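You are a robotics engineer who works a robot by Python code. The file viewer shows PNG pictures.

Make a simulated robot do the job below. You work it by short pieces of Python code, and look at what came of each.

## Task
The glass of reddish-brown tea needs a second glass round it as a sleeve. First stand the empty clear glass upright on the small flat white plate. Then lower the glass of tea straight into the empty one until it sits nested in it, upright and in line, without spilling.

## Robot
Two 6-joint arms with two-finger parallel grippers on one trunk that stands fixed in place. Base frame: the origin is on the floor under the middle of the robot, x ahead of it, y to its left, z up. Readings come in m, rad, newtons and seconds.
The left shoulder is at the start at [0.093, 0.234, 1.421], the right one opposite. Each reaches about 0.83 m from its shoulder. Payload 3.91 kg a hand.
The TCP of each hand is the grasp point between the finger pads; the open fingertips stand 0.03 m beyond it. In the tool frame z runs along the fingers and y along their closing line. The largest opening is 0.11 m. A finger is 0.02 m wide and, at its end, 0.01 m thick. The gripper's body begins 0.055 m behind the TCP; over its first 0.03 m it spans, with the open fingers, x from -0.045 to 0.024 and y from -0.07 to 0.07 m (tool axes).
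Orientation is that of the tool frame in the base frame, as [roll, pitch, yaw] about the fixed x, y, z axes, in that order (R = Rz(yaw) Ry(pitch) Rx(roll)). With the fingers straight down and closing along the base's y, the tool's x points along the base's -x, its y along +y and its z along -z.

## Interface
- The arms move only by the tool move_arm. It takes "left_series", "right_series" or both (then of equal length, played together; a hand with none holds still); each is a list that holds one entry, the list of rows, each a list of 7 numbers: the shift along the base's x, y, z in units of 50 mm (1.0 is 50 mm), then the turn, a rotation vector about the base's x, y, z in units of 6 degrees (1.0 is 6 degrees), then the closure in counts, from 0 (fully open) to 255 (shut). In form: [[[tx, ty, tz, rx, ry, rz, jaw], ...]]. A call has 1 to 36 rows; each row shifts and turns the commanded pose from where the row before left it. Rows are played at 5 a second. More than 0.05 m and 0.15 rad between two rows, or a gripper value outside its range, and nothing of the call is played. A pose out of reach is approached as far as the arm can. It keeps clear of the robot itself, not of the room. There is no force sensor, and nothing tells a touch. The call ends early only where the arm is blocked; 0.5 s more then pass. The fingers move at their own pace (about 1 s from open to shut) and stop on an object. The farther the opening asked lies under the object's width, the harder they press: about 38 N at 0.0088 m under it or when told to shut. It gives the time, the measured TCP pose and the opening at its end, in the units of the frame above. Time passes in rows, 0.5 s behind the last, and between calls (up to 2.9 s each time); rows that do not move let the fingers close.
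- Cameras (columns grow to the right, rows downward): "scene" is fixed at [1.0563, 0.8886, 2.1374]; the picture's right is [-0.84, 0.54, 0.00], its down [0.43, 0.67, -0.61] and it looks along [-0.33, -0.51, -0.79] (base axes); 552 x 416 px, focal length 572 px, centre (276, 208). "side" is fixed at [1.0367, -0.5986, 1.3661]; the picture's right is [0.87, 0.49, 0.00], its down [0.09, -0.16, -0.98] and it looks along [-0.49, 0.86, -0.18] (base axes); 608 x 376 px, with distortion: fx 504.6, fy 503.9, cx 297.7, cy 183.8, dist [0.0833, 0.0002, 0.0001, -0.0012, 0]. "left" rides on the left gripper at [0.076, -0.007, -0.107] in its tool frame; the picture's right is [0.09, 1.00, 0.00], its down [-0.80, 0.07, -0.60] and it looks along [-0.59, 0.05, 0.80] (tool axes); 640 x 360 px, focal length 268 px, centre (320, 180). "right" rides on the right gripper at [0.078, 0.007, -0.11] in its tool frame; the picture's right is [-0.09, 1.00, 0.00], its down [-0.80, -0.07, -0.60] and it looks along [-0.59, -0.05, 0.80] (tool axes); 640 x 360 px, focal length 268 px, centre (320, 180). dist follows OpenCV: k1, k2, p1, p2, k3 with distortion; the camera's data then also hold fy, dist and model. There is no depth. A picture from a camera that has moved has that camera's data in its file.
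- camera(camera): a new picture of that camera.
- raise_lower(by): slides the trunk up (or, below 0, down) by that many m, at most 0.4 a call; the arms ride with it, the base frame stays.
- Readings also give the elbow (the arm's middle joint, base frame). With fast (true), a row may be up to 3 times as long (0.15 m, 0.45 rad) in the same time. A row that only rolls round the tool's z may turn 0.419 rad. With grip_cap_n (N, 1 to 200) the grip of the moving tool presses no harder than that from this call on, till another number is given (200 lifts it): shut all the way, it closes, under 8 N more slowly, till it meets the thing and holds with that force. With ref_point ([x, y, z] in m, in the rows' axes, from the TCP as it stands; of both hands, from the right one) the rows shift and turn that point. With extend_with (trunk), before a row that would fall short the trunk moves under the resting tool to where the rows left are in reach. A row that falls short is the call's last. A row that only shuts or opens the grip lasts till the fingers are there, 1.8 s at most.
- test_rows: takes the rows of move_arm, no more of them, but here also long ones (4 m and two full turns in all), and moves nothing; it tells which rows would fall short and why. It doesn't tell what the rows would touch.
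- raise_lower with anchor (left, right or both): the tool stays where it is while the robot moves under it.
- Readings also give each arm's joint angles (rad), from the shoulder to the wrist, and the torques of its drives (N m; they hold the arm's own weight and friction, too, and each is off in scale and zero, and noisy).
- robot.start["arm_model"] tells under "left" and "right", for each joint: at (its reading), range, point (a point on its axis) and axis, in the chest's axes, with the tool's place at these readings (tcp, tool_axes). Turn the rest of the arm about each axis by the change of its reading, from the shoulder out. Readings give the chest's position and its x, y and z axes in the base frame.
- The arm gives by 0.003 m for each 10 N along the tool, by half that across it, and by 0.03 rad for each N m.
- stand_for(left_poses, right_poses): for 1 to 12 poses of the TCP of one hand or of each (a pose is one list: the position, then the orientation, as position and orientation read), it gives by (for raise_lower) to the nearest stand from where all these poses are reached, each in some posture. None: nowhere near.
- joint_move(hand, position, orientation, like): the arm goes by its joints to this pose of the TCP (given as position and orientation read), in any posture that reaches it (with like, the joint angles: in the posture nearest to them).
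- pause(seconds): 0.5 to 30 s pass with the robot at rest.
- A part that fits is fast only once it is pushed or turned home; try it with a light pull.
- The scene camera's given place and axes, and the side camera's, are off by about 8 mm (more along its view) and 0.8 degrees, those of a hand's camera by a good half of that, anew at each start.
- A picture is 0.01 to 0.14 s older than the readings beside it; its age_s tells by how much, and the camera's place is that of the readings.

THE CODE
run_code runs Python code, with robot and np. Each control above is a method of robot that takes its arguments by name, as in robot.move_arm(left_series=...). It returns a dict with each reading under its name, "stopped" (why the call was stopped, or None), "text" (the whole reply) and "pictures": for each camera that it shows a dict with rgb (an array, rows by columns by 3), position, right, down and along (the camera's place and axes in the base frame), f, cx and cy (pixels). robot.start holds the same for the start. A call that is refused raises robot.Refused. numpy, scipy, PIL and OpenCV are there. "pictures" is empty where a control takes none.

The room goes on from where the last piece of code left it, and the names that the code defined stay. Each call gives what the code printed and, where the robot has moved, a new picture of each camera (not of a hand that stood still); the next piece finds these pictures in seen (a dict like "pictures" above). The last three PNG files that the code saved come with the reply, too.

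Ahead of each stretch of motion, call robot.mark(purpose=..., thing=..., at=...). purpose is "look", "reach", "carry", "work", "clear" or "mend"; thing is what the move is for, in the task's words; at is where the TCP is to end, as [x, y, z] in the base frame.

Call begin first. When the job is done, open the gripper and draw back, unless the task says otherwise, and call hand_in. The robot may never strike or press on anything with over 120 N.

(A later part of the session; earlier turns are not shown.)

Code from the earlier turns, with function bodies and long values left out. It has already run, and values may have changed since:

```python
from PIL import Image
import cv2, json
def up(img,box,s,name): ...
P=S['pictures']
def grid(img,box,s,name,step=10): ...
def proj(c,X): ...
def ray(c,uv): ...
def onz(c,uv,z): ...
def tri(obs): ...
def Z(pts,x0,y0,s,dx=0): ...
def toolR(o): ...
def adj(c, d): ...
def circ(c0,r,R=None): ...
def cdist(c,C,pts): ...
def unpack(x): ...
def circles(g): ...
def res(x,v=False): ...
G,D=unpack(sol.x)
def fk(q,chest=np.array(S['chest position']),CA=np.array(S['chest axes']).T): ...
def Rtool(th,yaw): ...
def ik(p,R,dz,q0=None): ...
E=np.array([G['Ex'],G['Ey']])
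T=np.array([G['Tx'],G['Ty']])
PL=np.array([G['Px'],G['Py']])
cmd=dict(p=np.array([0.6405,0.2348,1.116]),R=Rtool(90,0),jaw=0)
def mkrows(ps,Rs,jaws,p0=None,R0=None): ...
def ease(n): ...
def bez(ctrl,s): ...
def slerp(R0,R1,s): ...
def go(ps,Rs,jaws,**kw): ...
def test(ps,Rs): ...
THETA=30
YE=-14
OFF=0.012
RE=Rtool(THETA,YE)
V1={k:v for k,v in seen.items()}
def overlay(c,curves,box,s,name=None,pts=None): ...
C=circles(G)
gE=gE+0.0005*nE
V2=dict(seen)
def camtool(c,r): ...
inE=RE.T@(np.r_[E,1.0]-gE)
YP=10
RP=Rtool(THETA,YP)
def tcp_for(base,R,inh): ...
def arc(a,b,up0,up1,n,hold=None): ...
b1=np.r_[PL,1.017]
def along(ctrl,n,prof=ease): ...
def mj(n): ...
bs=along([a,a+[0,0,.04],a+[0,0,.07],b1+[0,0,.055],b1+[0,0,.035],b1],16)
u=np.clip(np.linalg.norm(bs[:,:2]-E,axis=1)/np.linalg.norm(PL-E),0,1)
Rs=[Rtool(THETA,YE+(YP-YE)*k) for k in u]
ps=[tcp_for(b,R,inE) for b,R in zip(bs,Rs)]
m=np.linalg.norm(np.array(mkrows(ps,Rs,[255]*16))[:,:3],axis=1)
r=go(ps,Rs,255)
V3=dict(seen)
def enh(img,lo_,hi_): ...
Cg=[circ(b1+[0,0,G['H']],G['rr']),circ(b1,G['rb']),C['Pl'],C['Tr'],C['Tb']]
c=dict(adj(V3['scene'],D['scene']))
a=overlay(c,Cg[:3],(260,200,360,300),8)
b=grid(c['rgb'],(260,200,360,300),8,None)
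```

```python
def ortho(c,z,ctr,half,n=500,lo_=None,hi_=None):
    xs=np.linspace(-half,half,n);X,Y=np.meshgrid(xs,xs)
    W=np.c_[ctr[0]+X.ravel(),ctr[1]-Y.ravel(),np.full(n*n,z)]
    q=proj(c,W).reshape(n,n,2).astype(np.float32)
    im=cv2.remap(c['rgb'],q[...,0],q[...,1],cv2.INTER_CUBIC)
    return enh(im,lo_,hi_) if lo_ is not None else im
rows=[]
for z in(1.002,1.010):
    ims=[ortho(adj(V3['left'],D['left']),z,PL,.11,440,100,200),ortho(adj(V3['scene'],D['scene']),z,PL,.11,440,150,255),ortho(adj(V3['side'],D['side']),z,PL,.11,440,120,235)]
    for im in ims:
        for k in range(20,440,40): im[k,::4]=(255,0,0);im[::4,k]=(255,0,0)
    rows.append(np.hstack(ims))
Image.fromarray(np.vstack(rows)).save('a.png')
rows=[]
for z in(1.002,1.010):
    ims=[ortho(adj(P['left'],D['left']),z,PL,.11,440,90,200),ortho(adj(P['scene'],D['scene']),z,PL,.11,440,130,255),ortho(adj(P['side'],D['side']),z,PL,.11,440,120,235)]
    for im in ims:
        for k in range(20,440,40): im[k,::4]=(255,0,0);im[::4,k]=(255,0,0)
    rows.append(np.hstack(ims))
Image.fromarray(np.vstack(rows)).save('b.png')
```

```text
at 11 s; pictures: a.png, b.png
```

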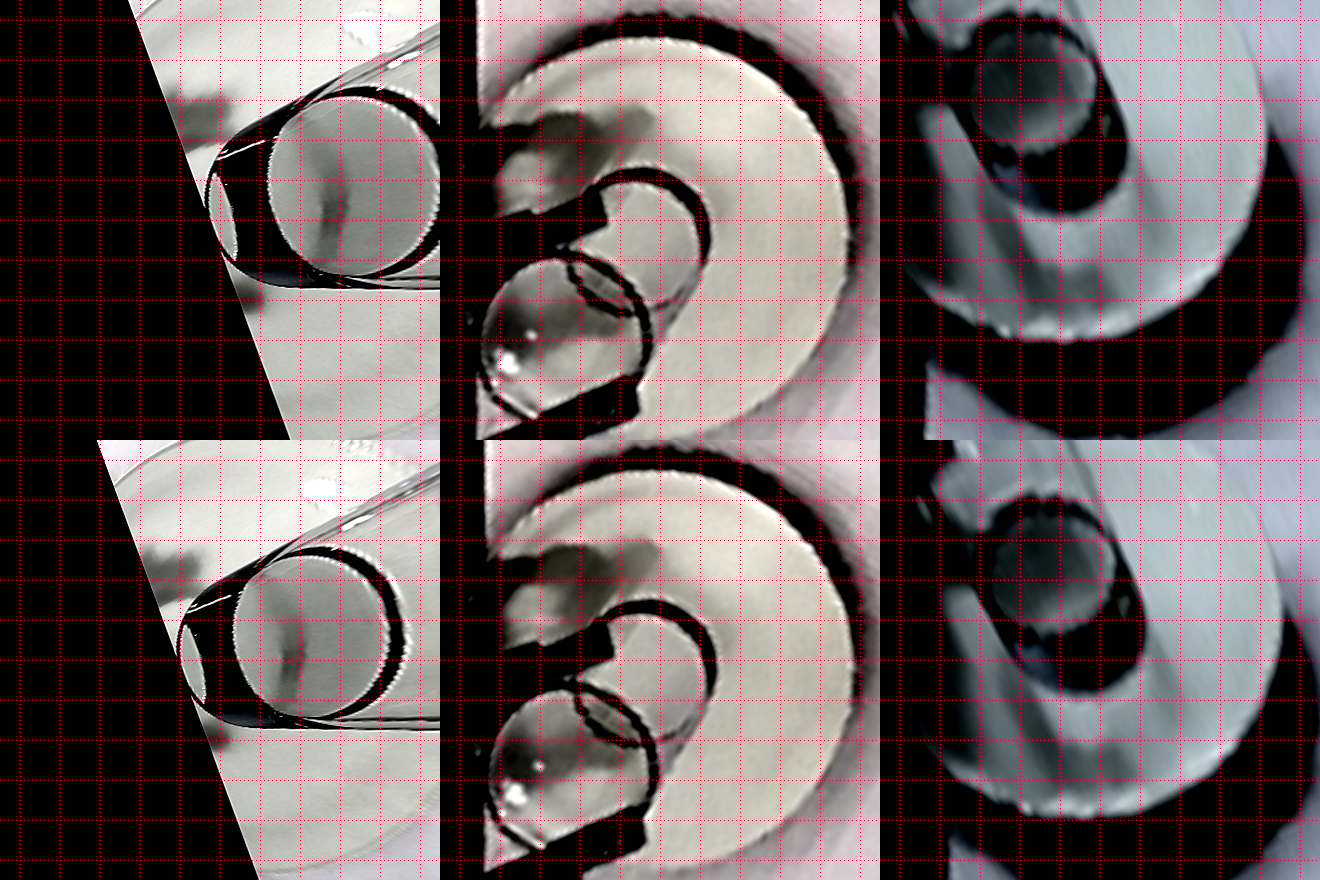

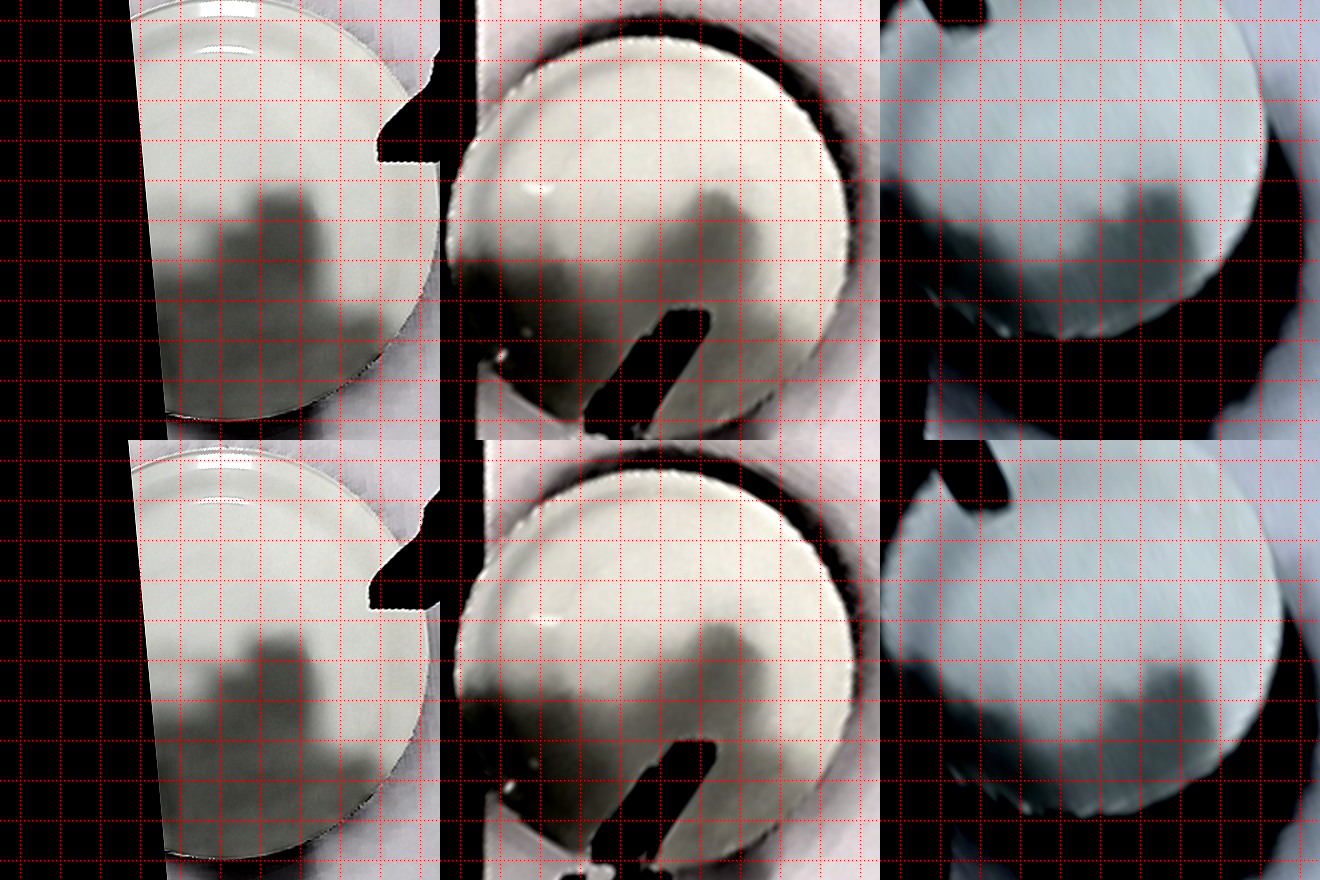

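```python
b2=np.r_[PL,1.0042]
ps=list(bez([cmd['p'],tcp_for(b2,RP,inE)],ease(5)))
r=go(ps,[RP]*5,255)
```

```text
stopped None t 12.8 pos [0.5825, 0.2964, 1.0867] err mm [-1.2 -0.7  2.5] rot err deg [ 0.1   0.03 -0.1 ] w 0.0775
 q [0.127, 0.157, 0.0, 1.901, -0.096, -1.002, 0.279] tau [7.94, 2.08, -2.69, 6.97, 0.06, 0.81, -0.14] chest [0.0056, 0.0006, 1.4152]
at 13 s; pictures: scene, left, side
```

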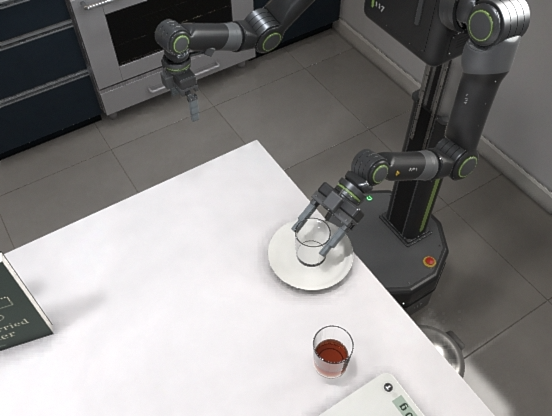

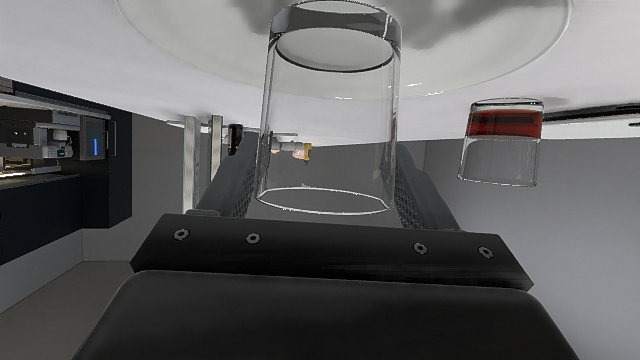

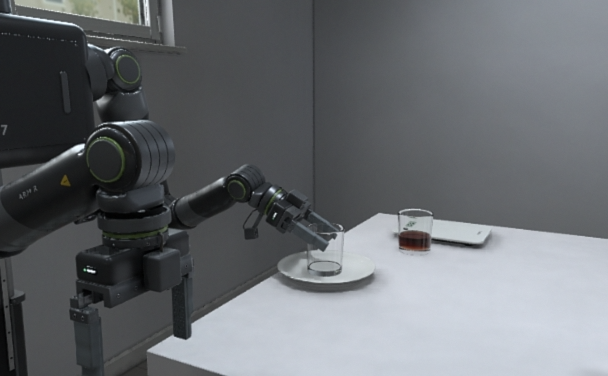

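```python
V4=dict(seen);r4=r
print('vs cmd',RP.T@(V4['left']['position']-cmd['p']), 'cam moved',V4['left']['position']-V3['left']['position'])
for v,Rc in((V1,RE),(V2,RE),(V3,RP),(V4,RP)): print(np.round(Rc.T@v['left']['along'],4),np.round(Rc.T@v['left']['right'],4))
t=[robot.camera(camera='left') for i in range(4)]
print(t[0].keys())
for k in t: print(k.get('left_joint torques'),k.get('left_position'),k['pictures']['left']['position'],k.get('time_s'))
a=grid(V3['left']['rgb'],(230,0,450,230),4,None);b=grid(V4['left']['rgb'],(230,0,450,230),4,None)
Image.fromarray(np.hstack([a,b])).save('a.png')
a=grid(V3['side']['rgb'],(290,210,360,290),10,None);b=grid(V4['side']['rgb'],(290,210,360,290),10,None)
Image.fromarray(np.hstack([a,b])).save('b.png')
```

```text
vs cmd [ 0.07507207 -0.00601464 -0.11022864] cam moved [ 5.00e-04 -1.00e-04 -1.22e-02]
[-0.5911  0.0495  0.8052] [8.420e-02 9.965e-01 7.000e-04]
[-0.5943  0.0544  0.8024] [ 0.0869  0.9962 -0.0033]
[-0.588   0.0512  0.8072] [ 8.580e-02  9.963e-01 -8.000e-04]
[-0.5918  0.0505  0.8046] [8.550e-02 9.963e-01 3.000e-04]
dict_keys(['stopped', 'text', 'taken', 'pictures'])
None None [0.4538 0.2681 1.0743] None
None None [0.4538 0.2681 1.0743] None
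None None [0.4538 0.2681 1.0743] None
None None [0.4538 0.2681 1.0743] None
at 13 s; pictures: a.png, b.png
```

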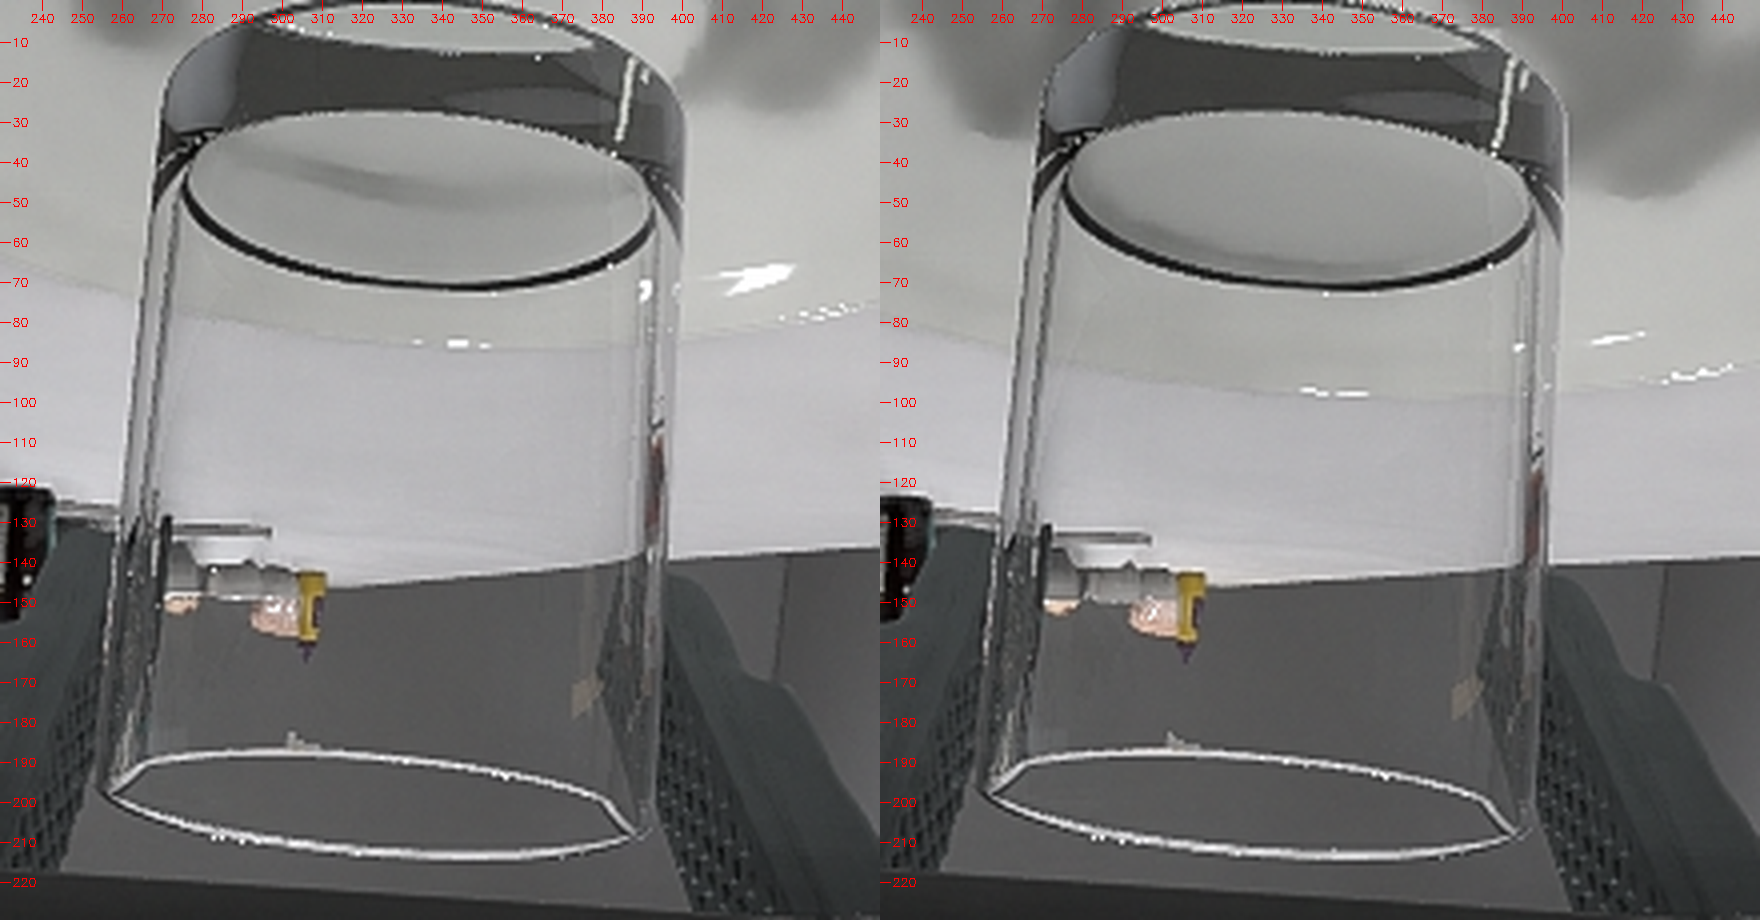

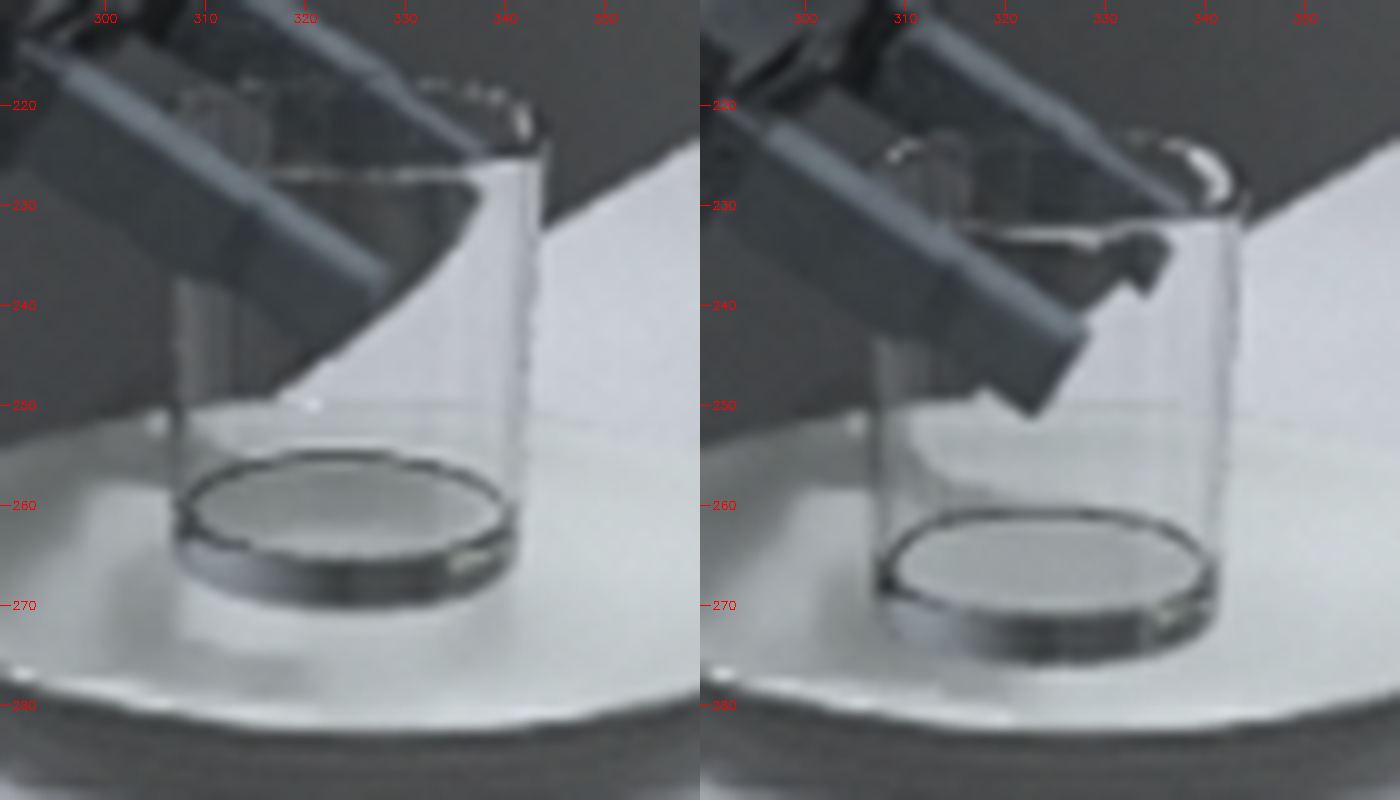

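```python
p=cmd['p']
r=go([p-[0,0,.0008],p-[0,0,.0015]],[RP]*2,255)
c=robot.camera(camera='left')['pictures']['left']
print(c['position']-V4['left']['position'],np.round(RP.T@c['along'],4))
```

```text
stopped None t 13.3 pos [0.5823, 0.2963, 1.0866] err mm [-1.4 -0.8  3.9] rot err deg [ 0.18 -0.07  0.05] w 0.0775
 q [0.127, 0.155, 0.0, 1.901, -0.098, -0.997, 0.279] tau [6.86, 0.22, -2.83, 5.46, 0.14, 0.33, -0.21] chest [0.0054, 0.0004, 1.4152]
[-0.0007  0.0003 -0.0007] [-0.5939  0.0505  0.803 ]
at 13 s; pictures: scene, side
```

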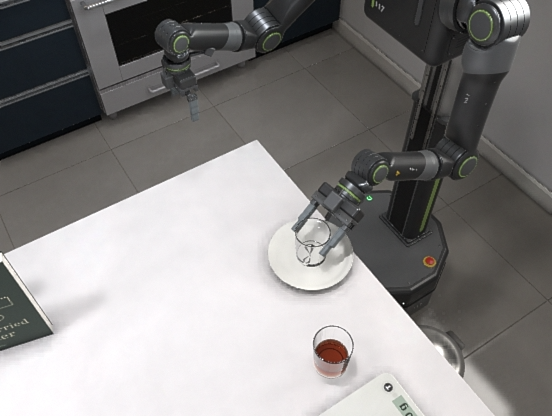

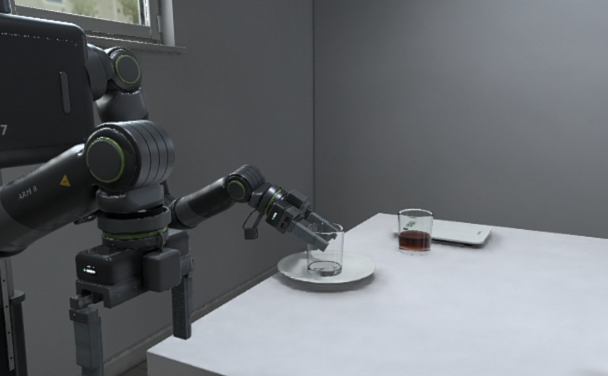

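```python
V5=dict(left=c);r5=r
robot.mark(purpose="clear",thing="empty clear glass",at=[0.53,0.29,1.12])
r=go([cmd['p']],[RP],0)
r6=r;V6={k:robot.camera(camera=k)['pictures'][k] for k in('left','side','scene')}
b3=np.r_[PL,1.006]
Cg=[circ(b3+[0,0,G['H']],G['rr']),circ(b3,G['rb']),C['Pl'],C['Tr'],C['Tb']]
overlay(adj(V6['left'],D['left']),Cg,(110,0,590,230),3,'a.png')
```

```text
stopped None t 14.3 pos [0.583, 0.2956, 1.0836] err mm [-0.7 -1.5  0.9] rot err deg [ 0.18 -0.07  0.05] w 0.11
 q [0.124, 0.154, 0.0, 1.895, -0.099, -0.99, 0.279] tau [8.96, 1.11, -3.02, 7.38, -0.16, 0.87, -0.13] chest [0.0054, 0.0004, 1.4151]
at 14 s; pictures: scene, left, side, a.png
```

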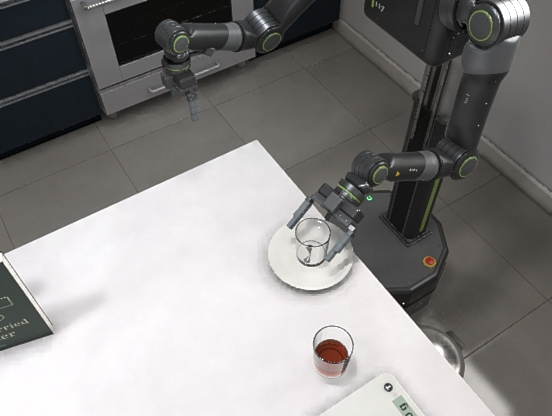

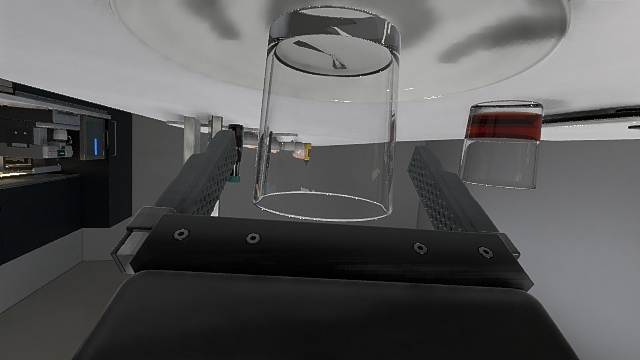

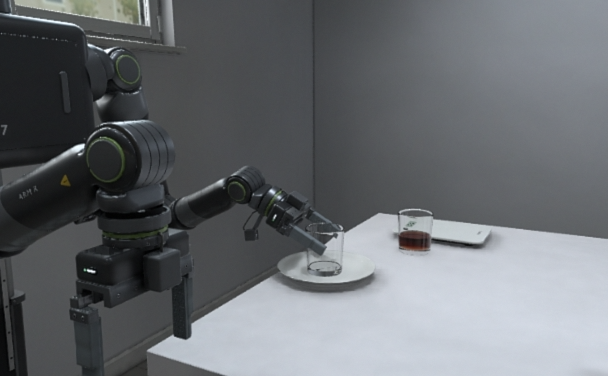

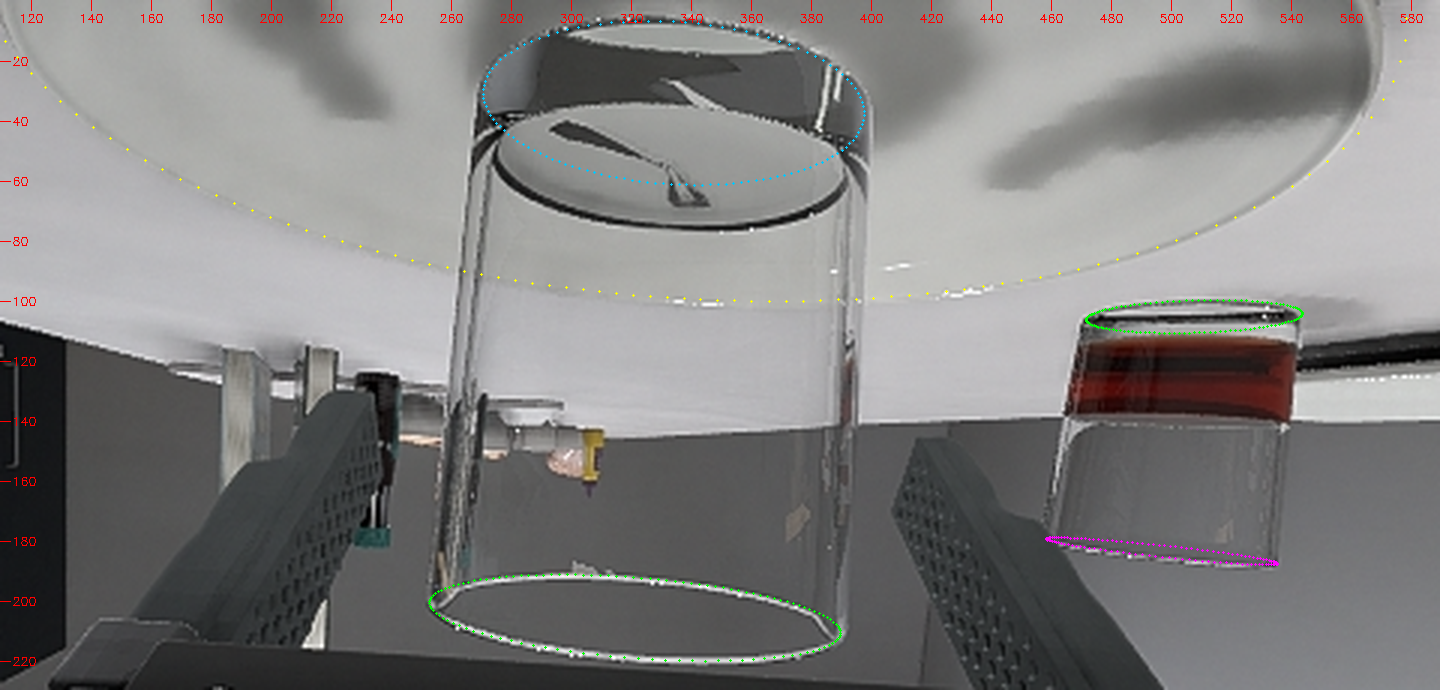

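```python
YT=22;RT=Rtool(THETA,YT);hT=np.array([np.cos(np.radians(YT)),np.sin(np.radians(YT)),0]);hP=np.array([np.cos(np.radians(YP)),np.sin(np.radians(YP)),0])
gT=np.r_[T,1.076]-OFF*RT[:,2];preT=gT-0.08*hT
def boxpts(xr,yr,zr,n=6): return np.array([[x,y,z] for x in np.linspace(*xr,n) for y in np.linspace(*yr,n) for z in np.linspace(*zr,2*n)])
def handpts(w):
    h=w/2
    return np.vstack([boxpts((-.01,.01),(h,h+.018),(-.055,.03),4),boxpts((-.01,.01),(-h-.018,-h),(-.055,.03),4),boxpts((-.045,.024),(-.07,.07),(-.13,-.055)),boxpts((.055,.1),(-.03,.02),(-.14,-.1))])
def clear(ps,Rs,c,z1,w=.11,rad=.04):
    o=[]
    for p,R in zip(ps,Rs):
        X=p+handpts(w)@R.T;dr=np.maximum(np.linalg.norm(X[:,:2]-c,axis=1)-rad,0);dz=np.maximum(X[:,2]-z1,0);o.append(np.hypot(dr,dz).min())
    return np.round(np.array(o)*1000)
a=cmd['p']
ps=along([a,a-.07*hP+[0,0,.03],a-.11*hP+[0,0.0,.07],preT-.13*hT+[0,-.02,.05],preT-.05*hT,preT],15)
u=np.clip((ps[:,1]-a[1])/(preT[1]-a[1]),0,1)
Rs=[Rtool(THETA,YP+(YT-YP)*k) for k in u]
print(np.round(ps,3));print(clear(ps,Rs,PL,1.097));print(clear(ps,Rs,T,1.09));print(np.round(np.linalg.norm(np.array(mkrows(ps,Rs,[0]*15))[:,:3],axis=1),2))
test(list(ps)+[gT],Rs+[RT])
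```

```text
[[0.58  0.296 1.084]
 [0.569 0.295 1.089]
 [0.553 0.293 1.098]
 [0.533 0.295 1.109]
 [0.515 0.31  1.121]
 [0.51  0.339 1.126]
 [0.515 0.371 1.124]
 [0.526 0.401 1.118]
 [0.541 0.428 1.111]
 [0.558 0.452 1.102]
 [0.576 0.471 1.094]
 [0.594 0.485 1.088]
 [0.609 0.494 1.084]
 [0.62  0.499 1.082]
 [0.624 0.501 1.082]]
[14. 14. 14. 17. 20. 14.  4.  7. 27. 44. 56. 63. 67. 68. 68.]
[155. 162. 173. 186. 191. 180. 162. 142. 121.  99.  81.  65.  52.  44.
  41.]
[0.08 0.23 0.36 0.47 0.54 0.6  0.64 0.65 0.64 0.61 0.55 0.47 0.36 0.23
 0.08]
every row is in reach
at 14 s; pictures: scene, side
```

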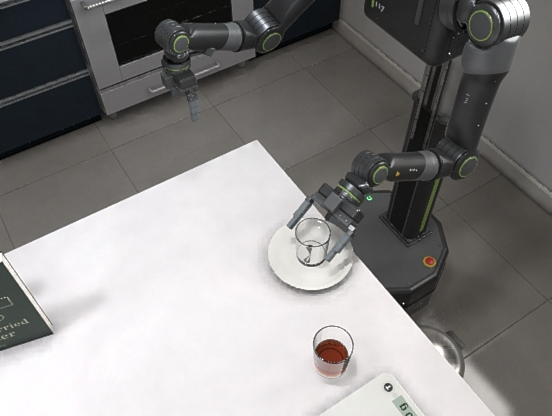

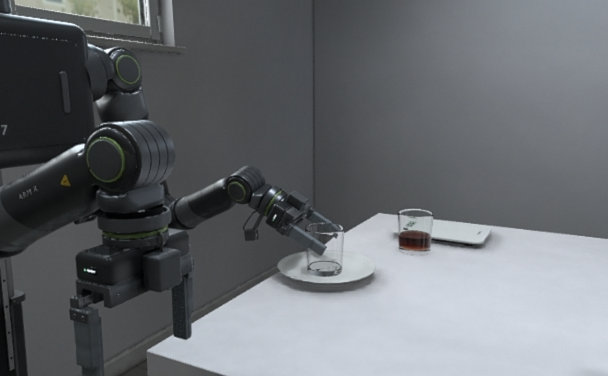

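```python
ps=along([a,a-.06*hP+[0,0,.05],a-.10*hP+[0,0.0,.11],preT-.13*hT+[0,-.02,.10],preT-.05*hT+[0,0,.01],preT],15)
u=np.clip((ps[:,1]-a[1])/(preT[1]-a[1]),0,1)
Rs=[Rtool(THETA,YP+(YT-YP)*k) for k in u]
cl=clear(ps,Rs,PL,1.097);print(np.round(ps,3));print(cl)
m=np.linalg.norm(np.array(mkrows(ps,Rs,[0]*15))[:,:3],axis=1)
print([np.round(ik(p,R,0)[0],2) for p,R in list(zip(ps,Rs))[4:8]])
assert cl.min()>=13 and cl[4:].min()>=22 and m.max()<.95
robot.mark(purpose="reach",thing="glass of tea",at=[float(v) for v in gT])
r=go(ps,Rs,0)
```

```text
[[0.58  0.297 1.086]
 [0.571 0.295 1.094]
 [0.557 0.294 1.107]
 [0.54  0.295 1.125]
 [0.524 0.308 1.145]
 [0.516 0.336 1.157]
 [0.519 0.369 1.157]
 [0.529 0.401 1.149]
 [0.544 0.429 1.137]
 [0.56  0.453 1.122]
 [0.578 0.471 1.108]
 [0.594 0.485 1.096]
 [0.609 0.494 1.087]
 [0.62  0.499 1.083]
 [0.624 0.501 1.082]]
[14. 14. 14. 19. 30. 37. 36. 29. 33. 48. 59. 65. 67. 68. 68.]
[array([ 0.07,  0.23,  0.  ,  2.19, -0.04, -1.23,  0.31]), array([ 0.06,  0.36,  0.  ,  2.22,  0.01, -1.27,  0.41]), array([ 0.05,  0.5 ,  0.  ,  2.18,  0.06, -1.23,  0.52]), array([ 0.05,  0.59,  0.  ,  2.1 ,  0.1 , -1.16,  0.59])]
stopped None t 17.7 pos [0.623, 0.5019, 1.0831] err mm [-0.5  1.2  1.1] rot err deg [-0.13  0.27 -0.22] w 0.11
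 q [0.225, 0.625, 0.0, 1.527, 0.127, -0.808, 0.576] tau [9.99, 10.63, -2.09, 6.92, -0.09, 0.75, -0.15] chest [0.0063, 0.0006, 1.4159]
at 18 s; pictures: scene, left, side
```

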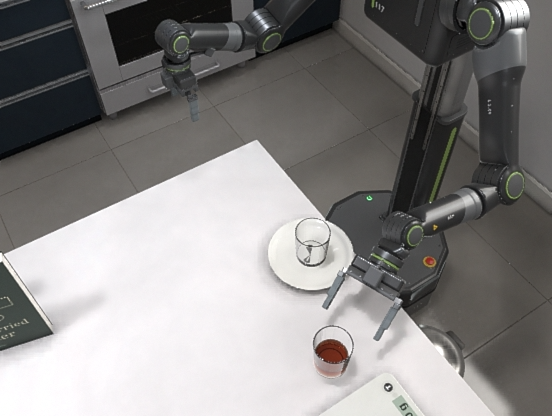

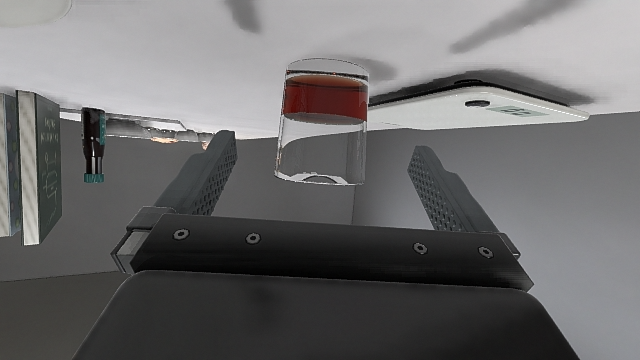

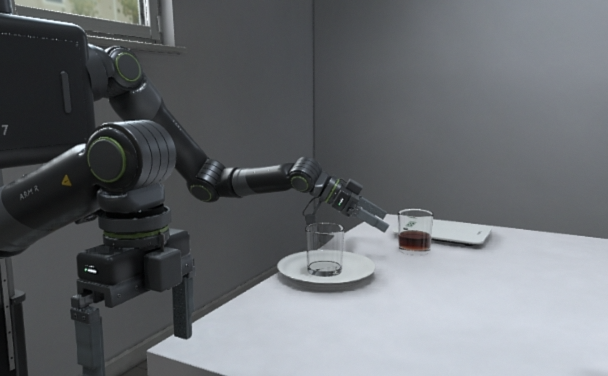

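```python
V7=dict(seen);r7=r
CT=[circ(np.r_[T,G['zt']+G['H']],G['rr']),circ(np.r_[T,G['zt']],G['rb'])]
c=adj(V7['left'],D['left'])
Image.fromarray(np.hstack([overlay(c,CT,(255,45,385,195),6),grid(c['rgb'],(255,45,385,195),6,None)])).save('a.png')
c=adj(V7['side'],D['side'])
Image.fromarray(np.hstack([overlay(c,Cg[:2],(295,212,355,285),12),grid(c['rgb'],(295,212,355,285),12,None)])).save('b.png')
c=adj(V7['scene'],D['scene'])
Image.fromarray(np.hstack([overlay(c,Cg[:2],(285,208,345,275),12),grid(c['rgb'],(285,208,345,275),12,None)])).save('c.png')
print('vs cmd',RT.T@(V7['left']['position']-cmd['p']),RP.T@(V6['left']['position']-a))
```

```text
vs cmd [ 0.07397692 -0.00340393 -0.10933178] [ 0.07680412 -0.00601464 -0.10922864]
at 18 s; pictures: a.png, b.png, c.png
```

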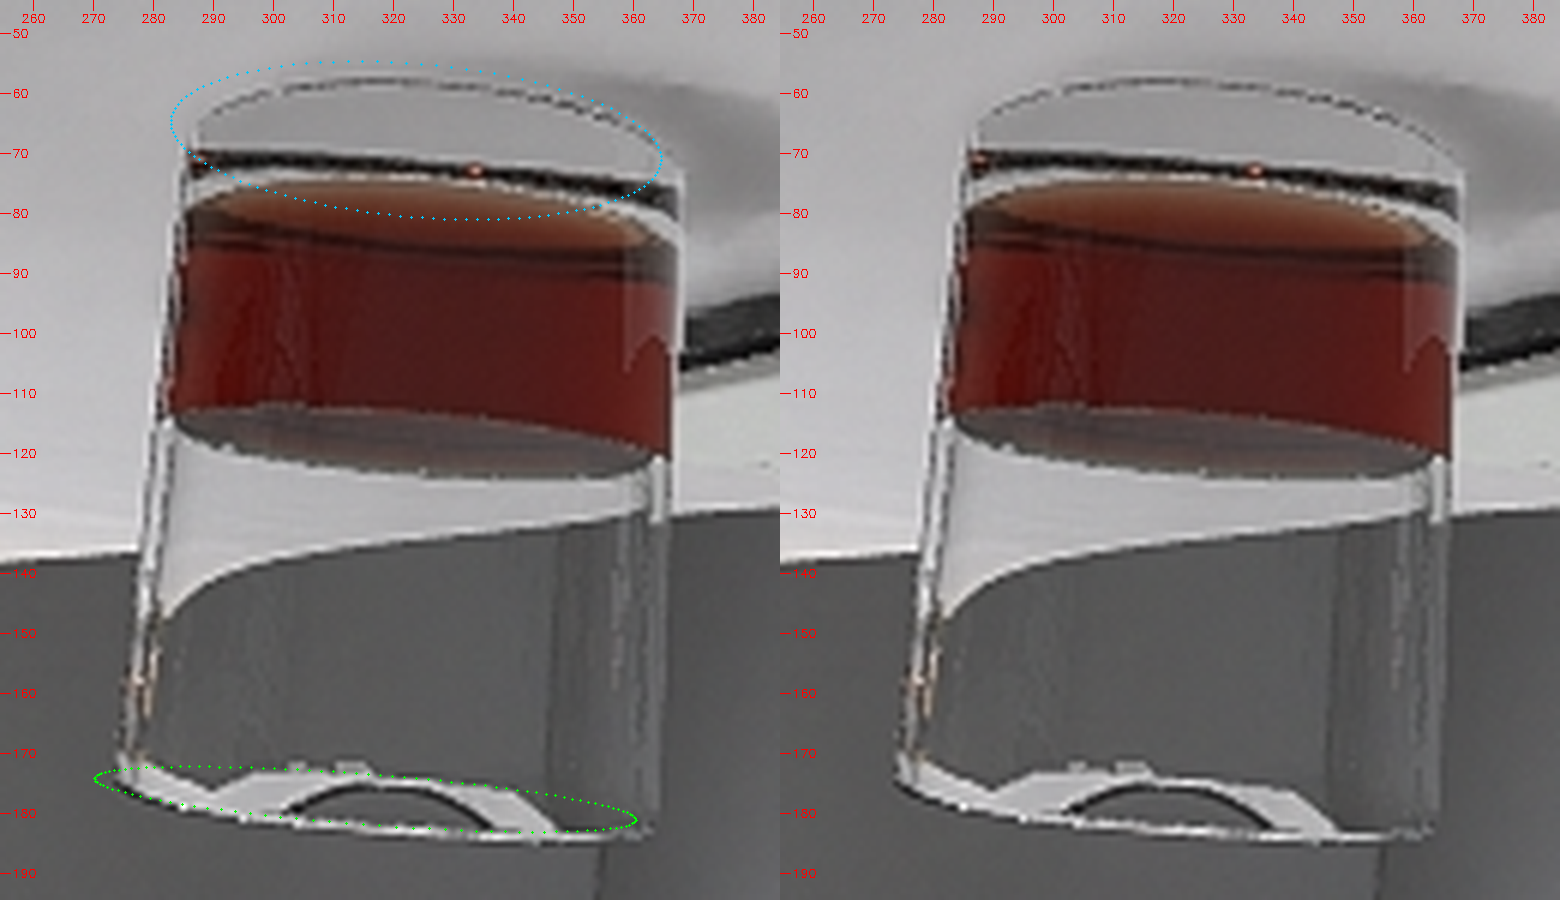

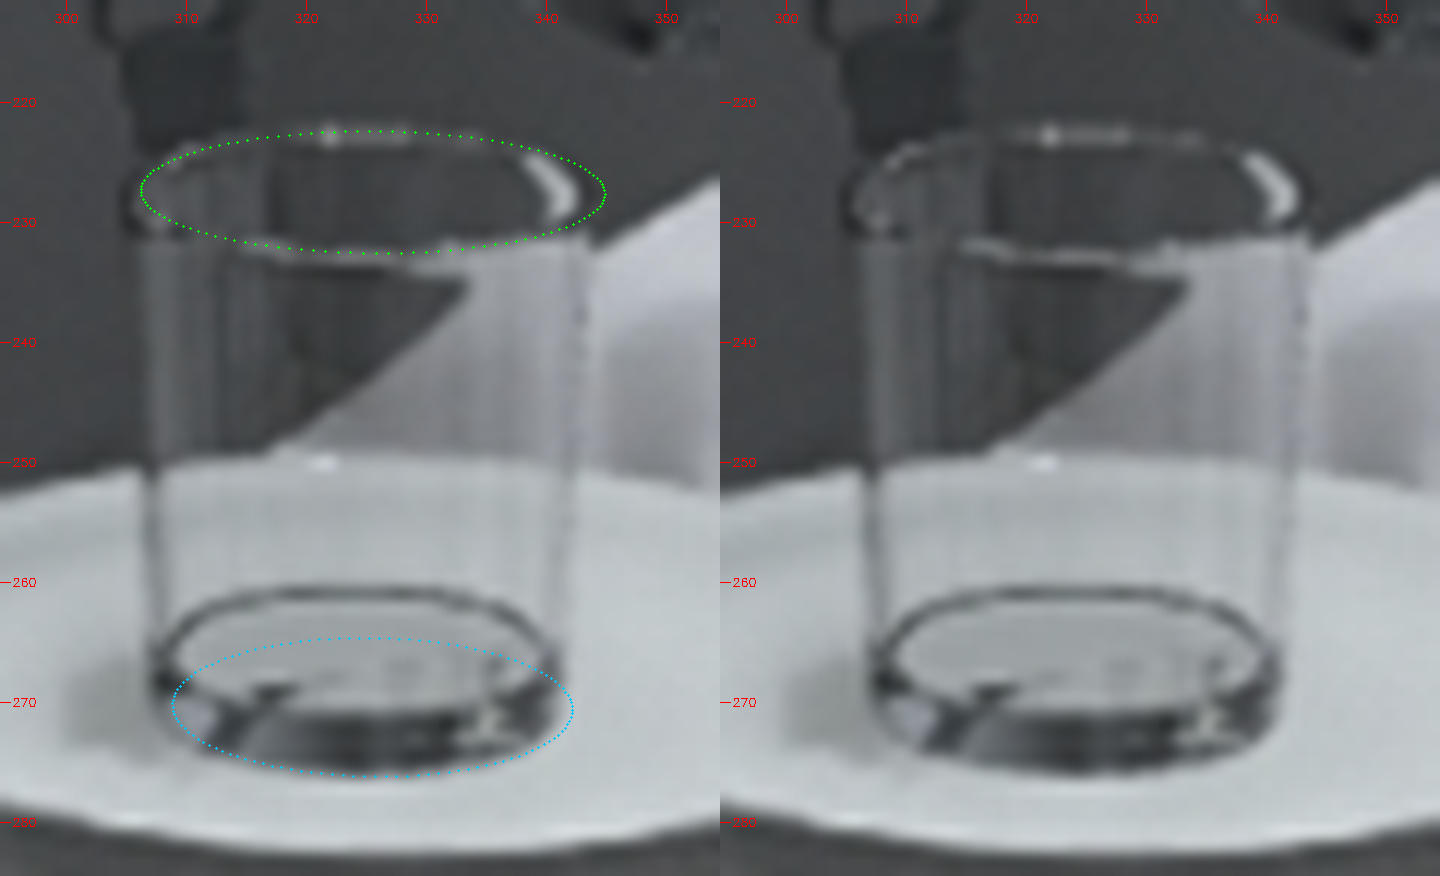

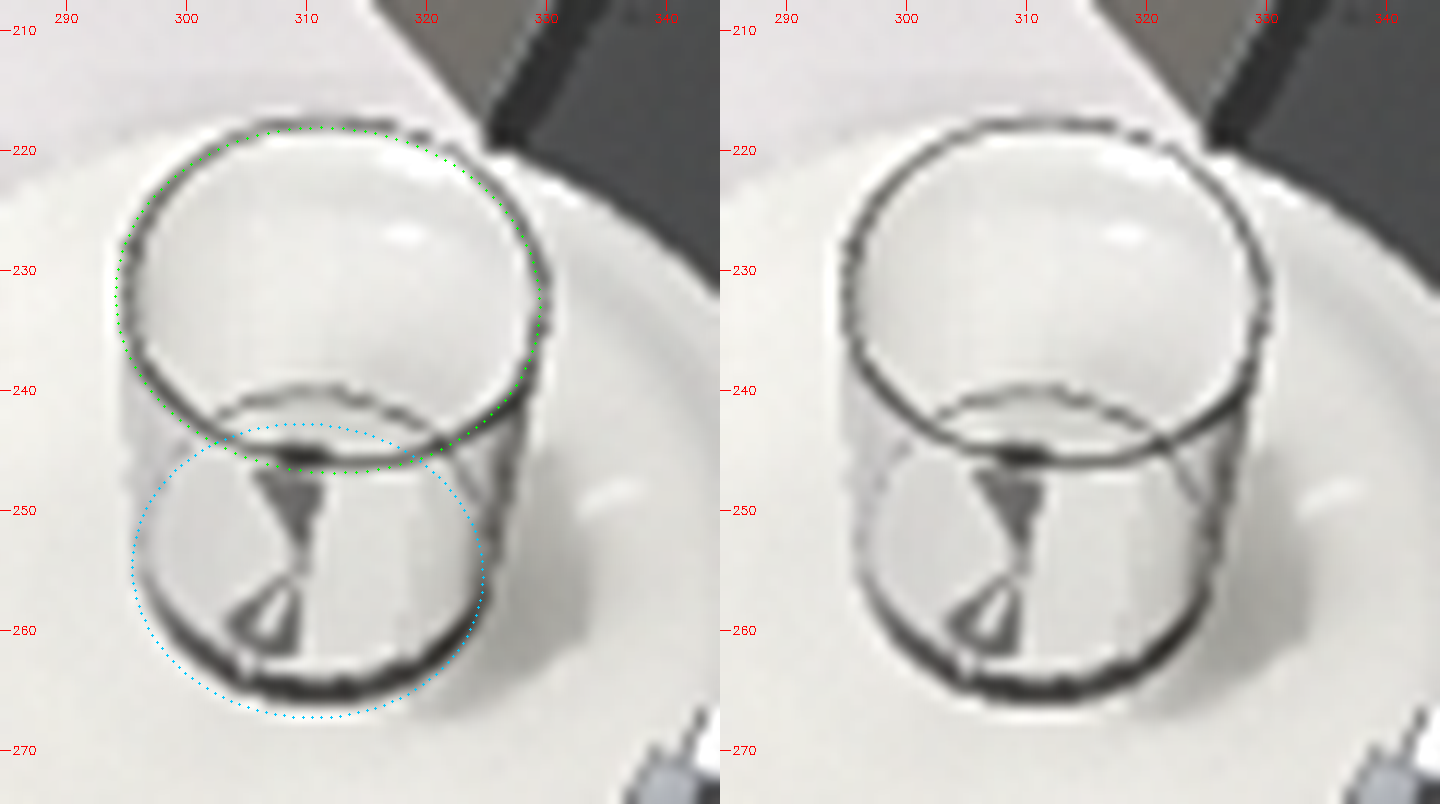

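```python
nT=np.array([-hT[1],hT[0],0])
gT=gT+0.0015*nT+0.001*hT
ps=list(bez([cmd['p'],gT],ease(6)))+[gT,gT]
r=go(ps,[RT]*8,[0,0,0,10,20,30,30,255],grip_cap_n=25)
V8={k:robot.camera(camera=k)['pictures'][k] for k in('left','side','scene')};r8=r
print('vs cmd',RT.T@(V8['left']['position']-cmd['p']))
c=adj(V8['left'],D['left']);T2=T+0.0025*nT[:2]+0.001*hT[:2]
CT=[circ(np.r_[T2,G['zt']+G['H']],G['rr']),circ(np.r_[T2,G['zt']],G['rb'])]
Image.fromarray(np.hstack([overlay(c,CT,(230,0,430,230),4),grid(c['rgb'],(230,0,430,230),4,None)])).save('a.png')
```

```text
stopped None t 20.3 pos [0.6969, 0.5328, 1.0811] err mm [-1.1  0.4 -0.9] rot err deg [0.07 0.1  0.1 ] w 0.0776
 q [0.466, 0.604, 0.0, 1.138, 0.192, -0.658, 0.429] tau [13.46, 11.45, -2.61, 5.99, -0.15, 0.76, -0.02] chest [0.0064, 0.0013, 1.4146]
vs cmd [ 0.07557925 -0.00713659 -0.1077071 ]
at 20 s; pictures: scene, left, side, a.png
```

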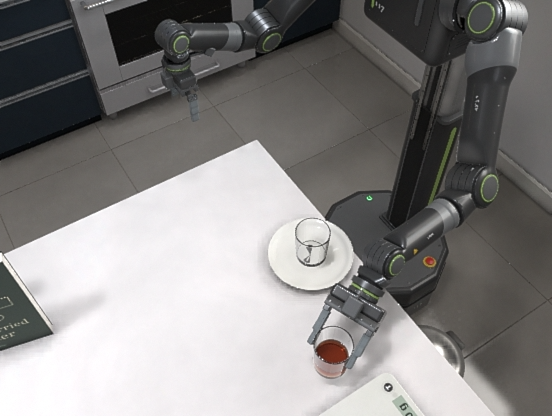

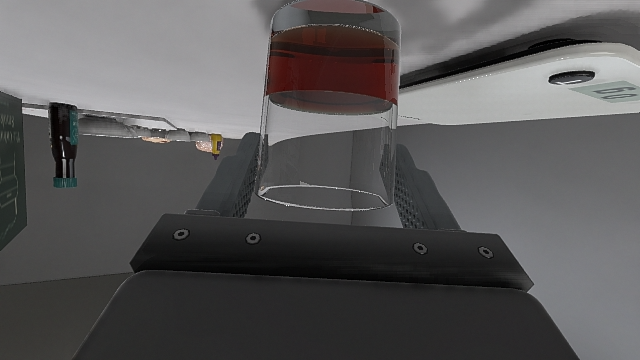

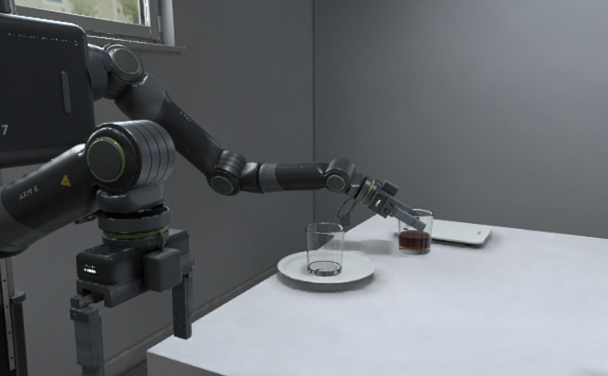

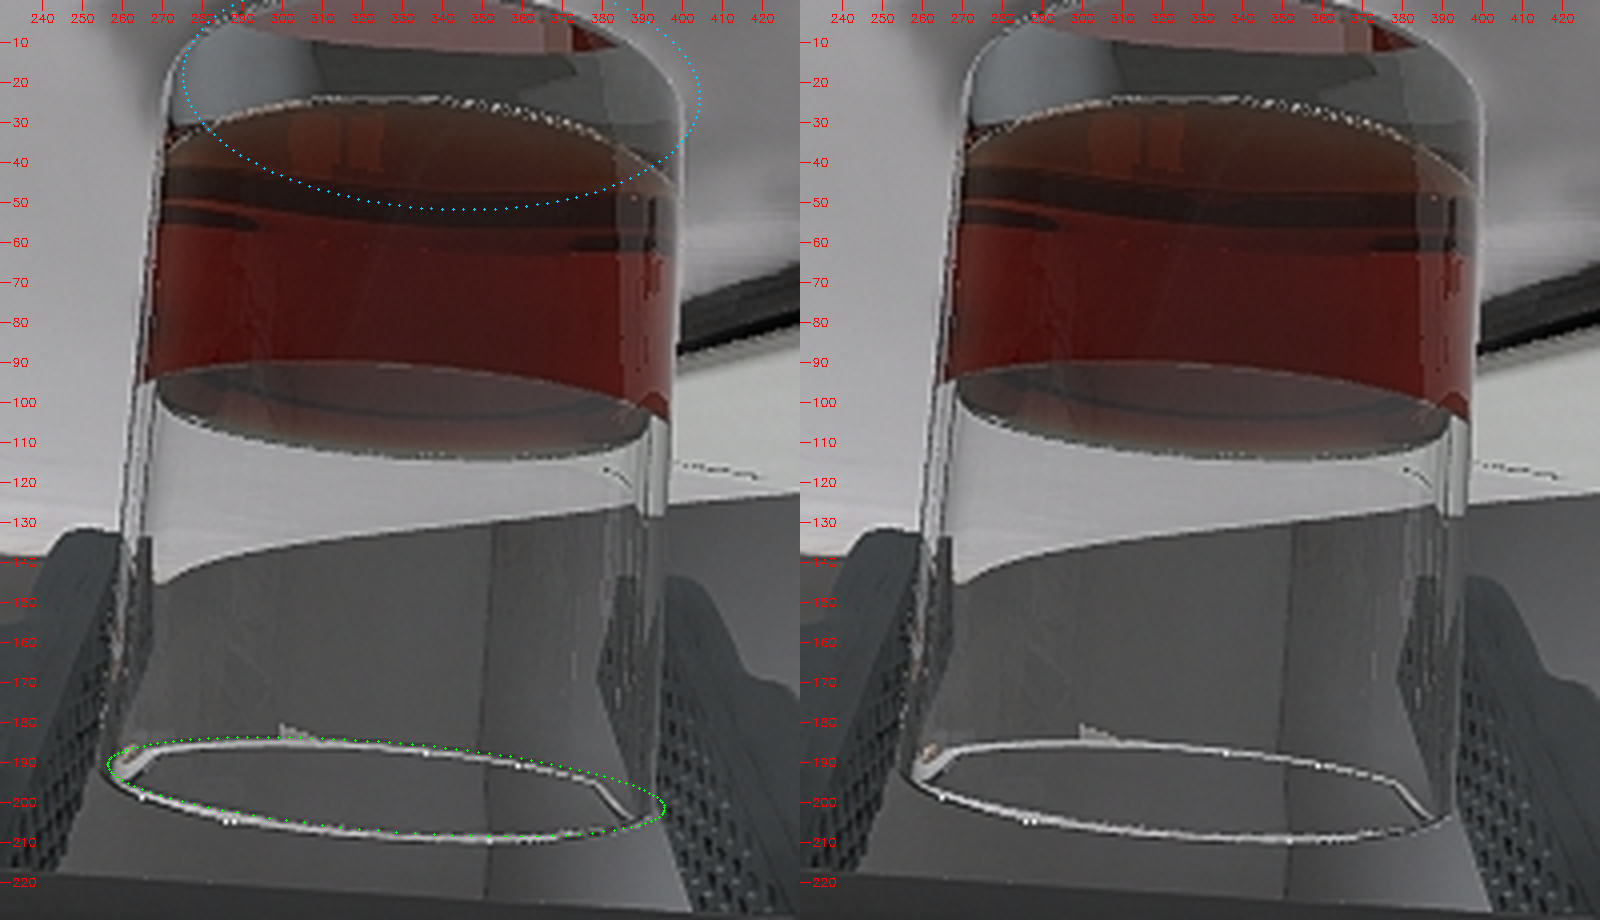

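```python
inT=inE+RT.T@np.array([0,0,-0.002])
a=gT+RT@inT;bh=np.r_[PL,1.104]
bs=along([a,a+[0,0,.06],a+[0,0,.15],bh+[0,0,.05],bh+[0,0,.03],bh],20)
u=np.clip(np.linalg.norm(bs[:,:2]-a[:2],axis=1)/np.linalg.norm(PL-a[:2]),0,1)
Rs=[Rtool(THETA,YT+(YP-YT)*k) for k in u]
ps=[tcp_for(b,R,inT) for b,R in zip(bs,Rs)]
d=np.linalg.norm(bs[:,:2]-PL,axis=1)
print(np.round(np.c_[bs,d],3))
assert bs[(d<0.1)&(d>0.01),2].min()>1.112
robot.mark(purpose="carry",thing="glass of tea",at=[float(v) for v in tcp_for(np.r_[PL,1.058],RP,inT)])
r=go(ps,Rs,255)
V9={k:robot.camera(camera=k)['pictures'][k] for k in('left','side','scene')};r9=r
print('vs cmd',RP.T@(V9['left']['position']-cmd['p']),np.round(RP.T@V9['left']['along'],4))
```

```text
[[7.080e-01 5.360e-01 1.003e+00 2.630e-01]
 [7.080e-01 5.360e-01 1.010e+00 2.630e-01]
 [7.080e-01 5.350e-01 1.021e+00 2.630e-01]
 [7.060e-01 5.330e-01 1.036e+00 2.600e-01]
 [7.040e-01 5.270e-01 1.054e+00 2.540e-01]
 [6.990e-01 5.170e-01 1.071e+00 2.430e-01]
 [6.920e-01 5.020e-01 1.088e+00 2.260e-01]
 [6.830e-01 4.840e-01 1.102e+00 2.060e-01]
 [6.730e-01 4.630e-01 1.113e+00 1.830e-01]
 [6.620e-01 4.410e-01 1.122e+00 1.580e-01]
 [6.510e-01 4.180e-01 1.128e+00 1.320e-01]
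 [6.400e-01 3.950e-01 1.133e+00 1.070e-01]
 [6.300e-01 3.730e-01 1.135e+00 8.200e-02]
 [6.200e-01 3.520e-01 1.136e+00 5.900e-02]
 [6.110e-01 3.330e-01 1.134e+00 3.800e-02]
 [6.030e-01 3.170e-01 1.130e+00 2.000e-02]
 [5.970e-01 3.050e-01 1.123e+00 7.000e-03]
 [5.940e-01 2.990e-01 1.114e+00 1.000e-03]
 [5.940e-01 2.980e-01 1.107e+00 0.000e+00]
 [5.940e-01 2.980e-01 1.104e+00 0.000e+00]]
stopped None t 24.7 pos [0.5837, 0.2971, 1.1862] err mm [-0.  -0.   0.2] rot err deg [0.08 0.14 0.18] w 0.0776
 q [0.279, 0.246, 0.0, 2.1, -0.031, -1.356, 0.307] tau [11.44, 3.3, -2.65, 7.45, -0.3, 1.46, -0.12] chest [0.0077, 0.0004, 1.4141]
vs cmd [ 0.0766637  -0.0053022  -0.10998542] [-0.5888  0.0577  0.8062]
at 25 s; pictures: scene, left, side
```

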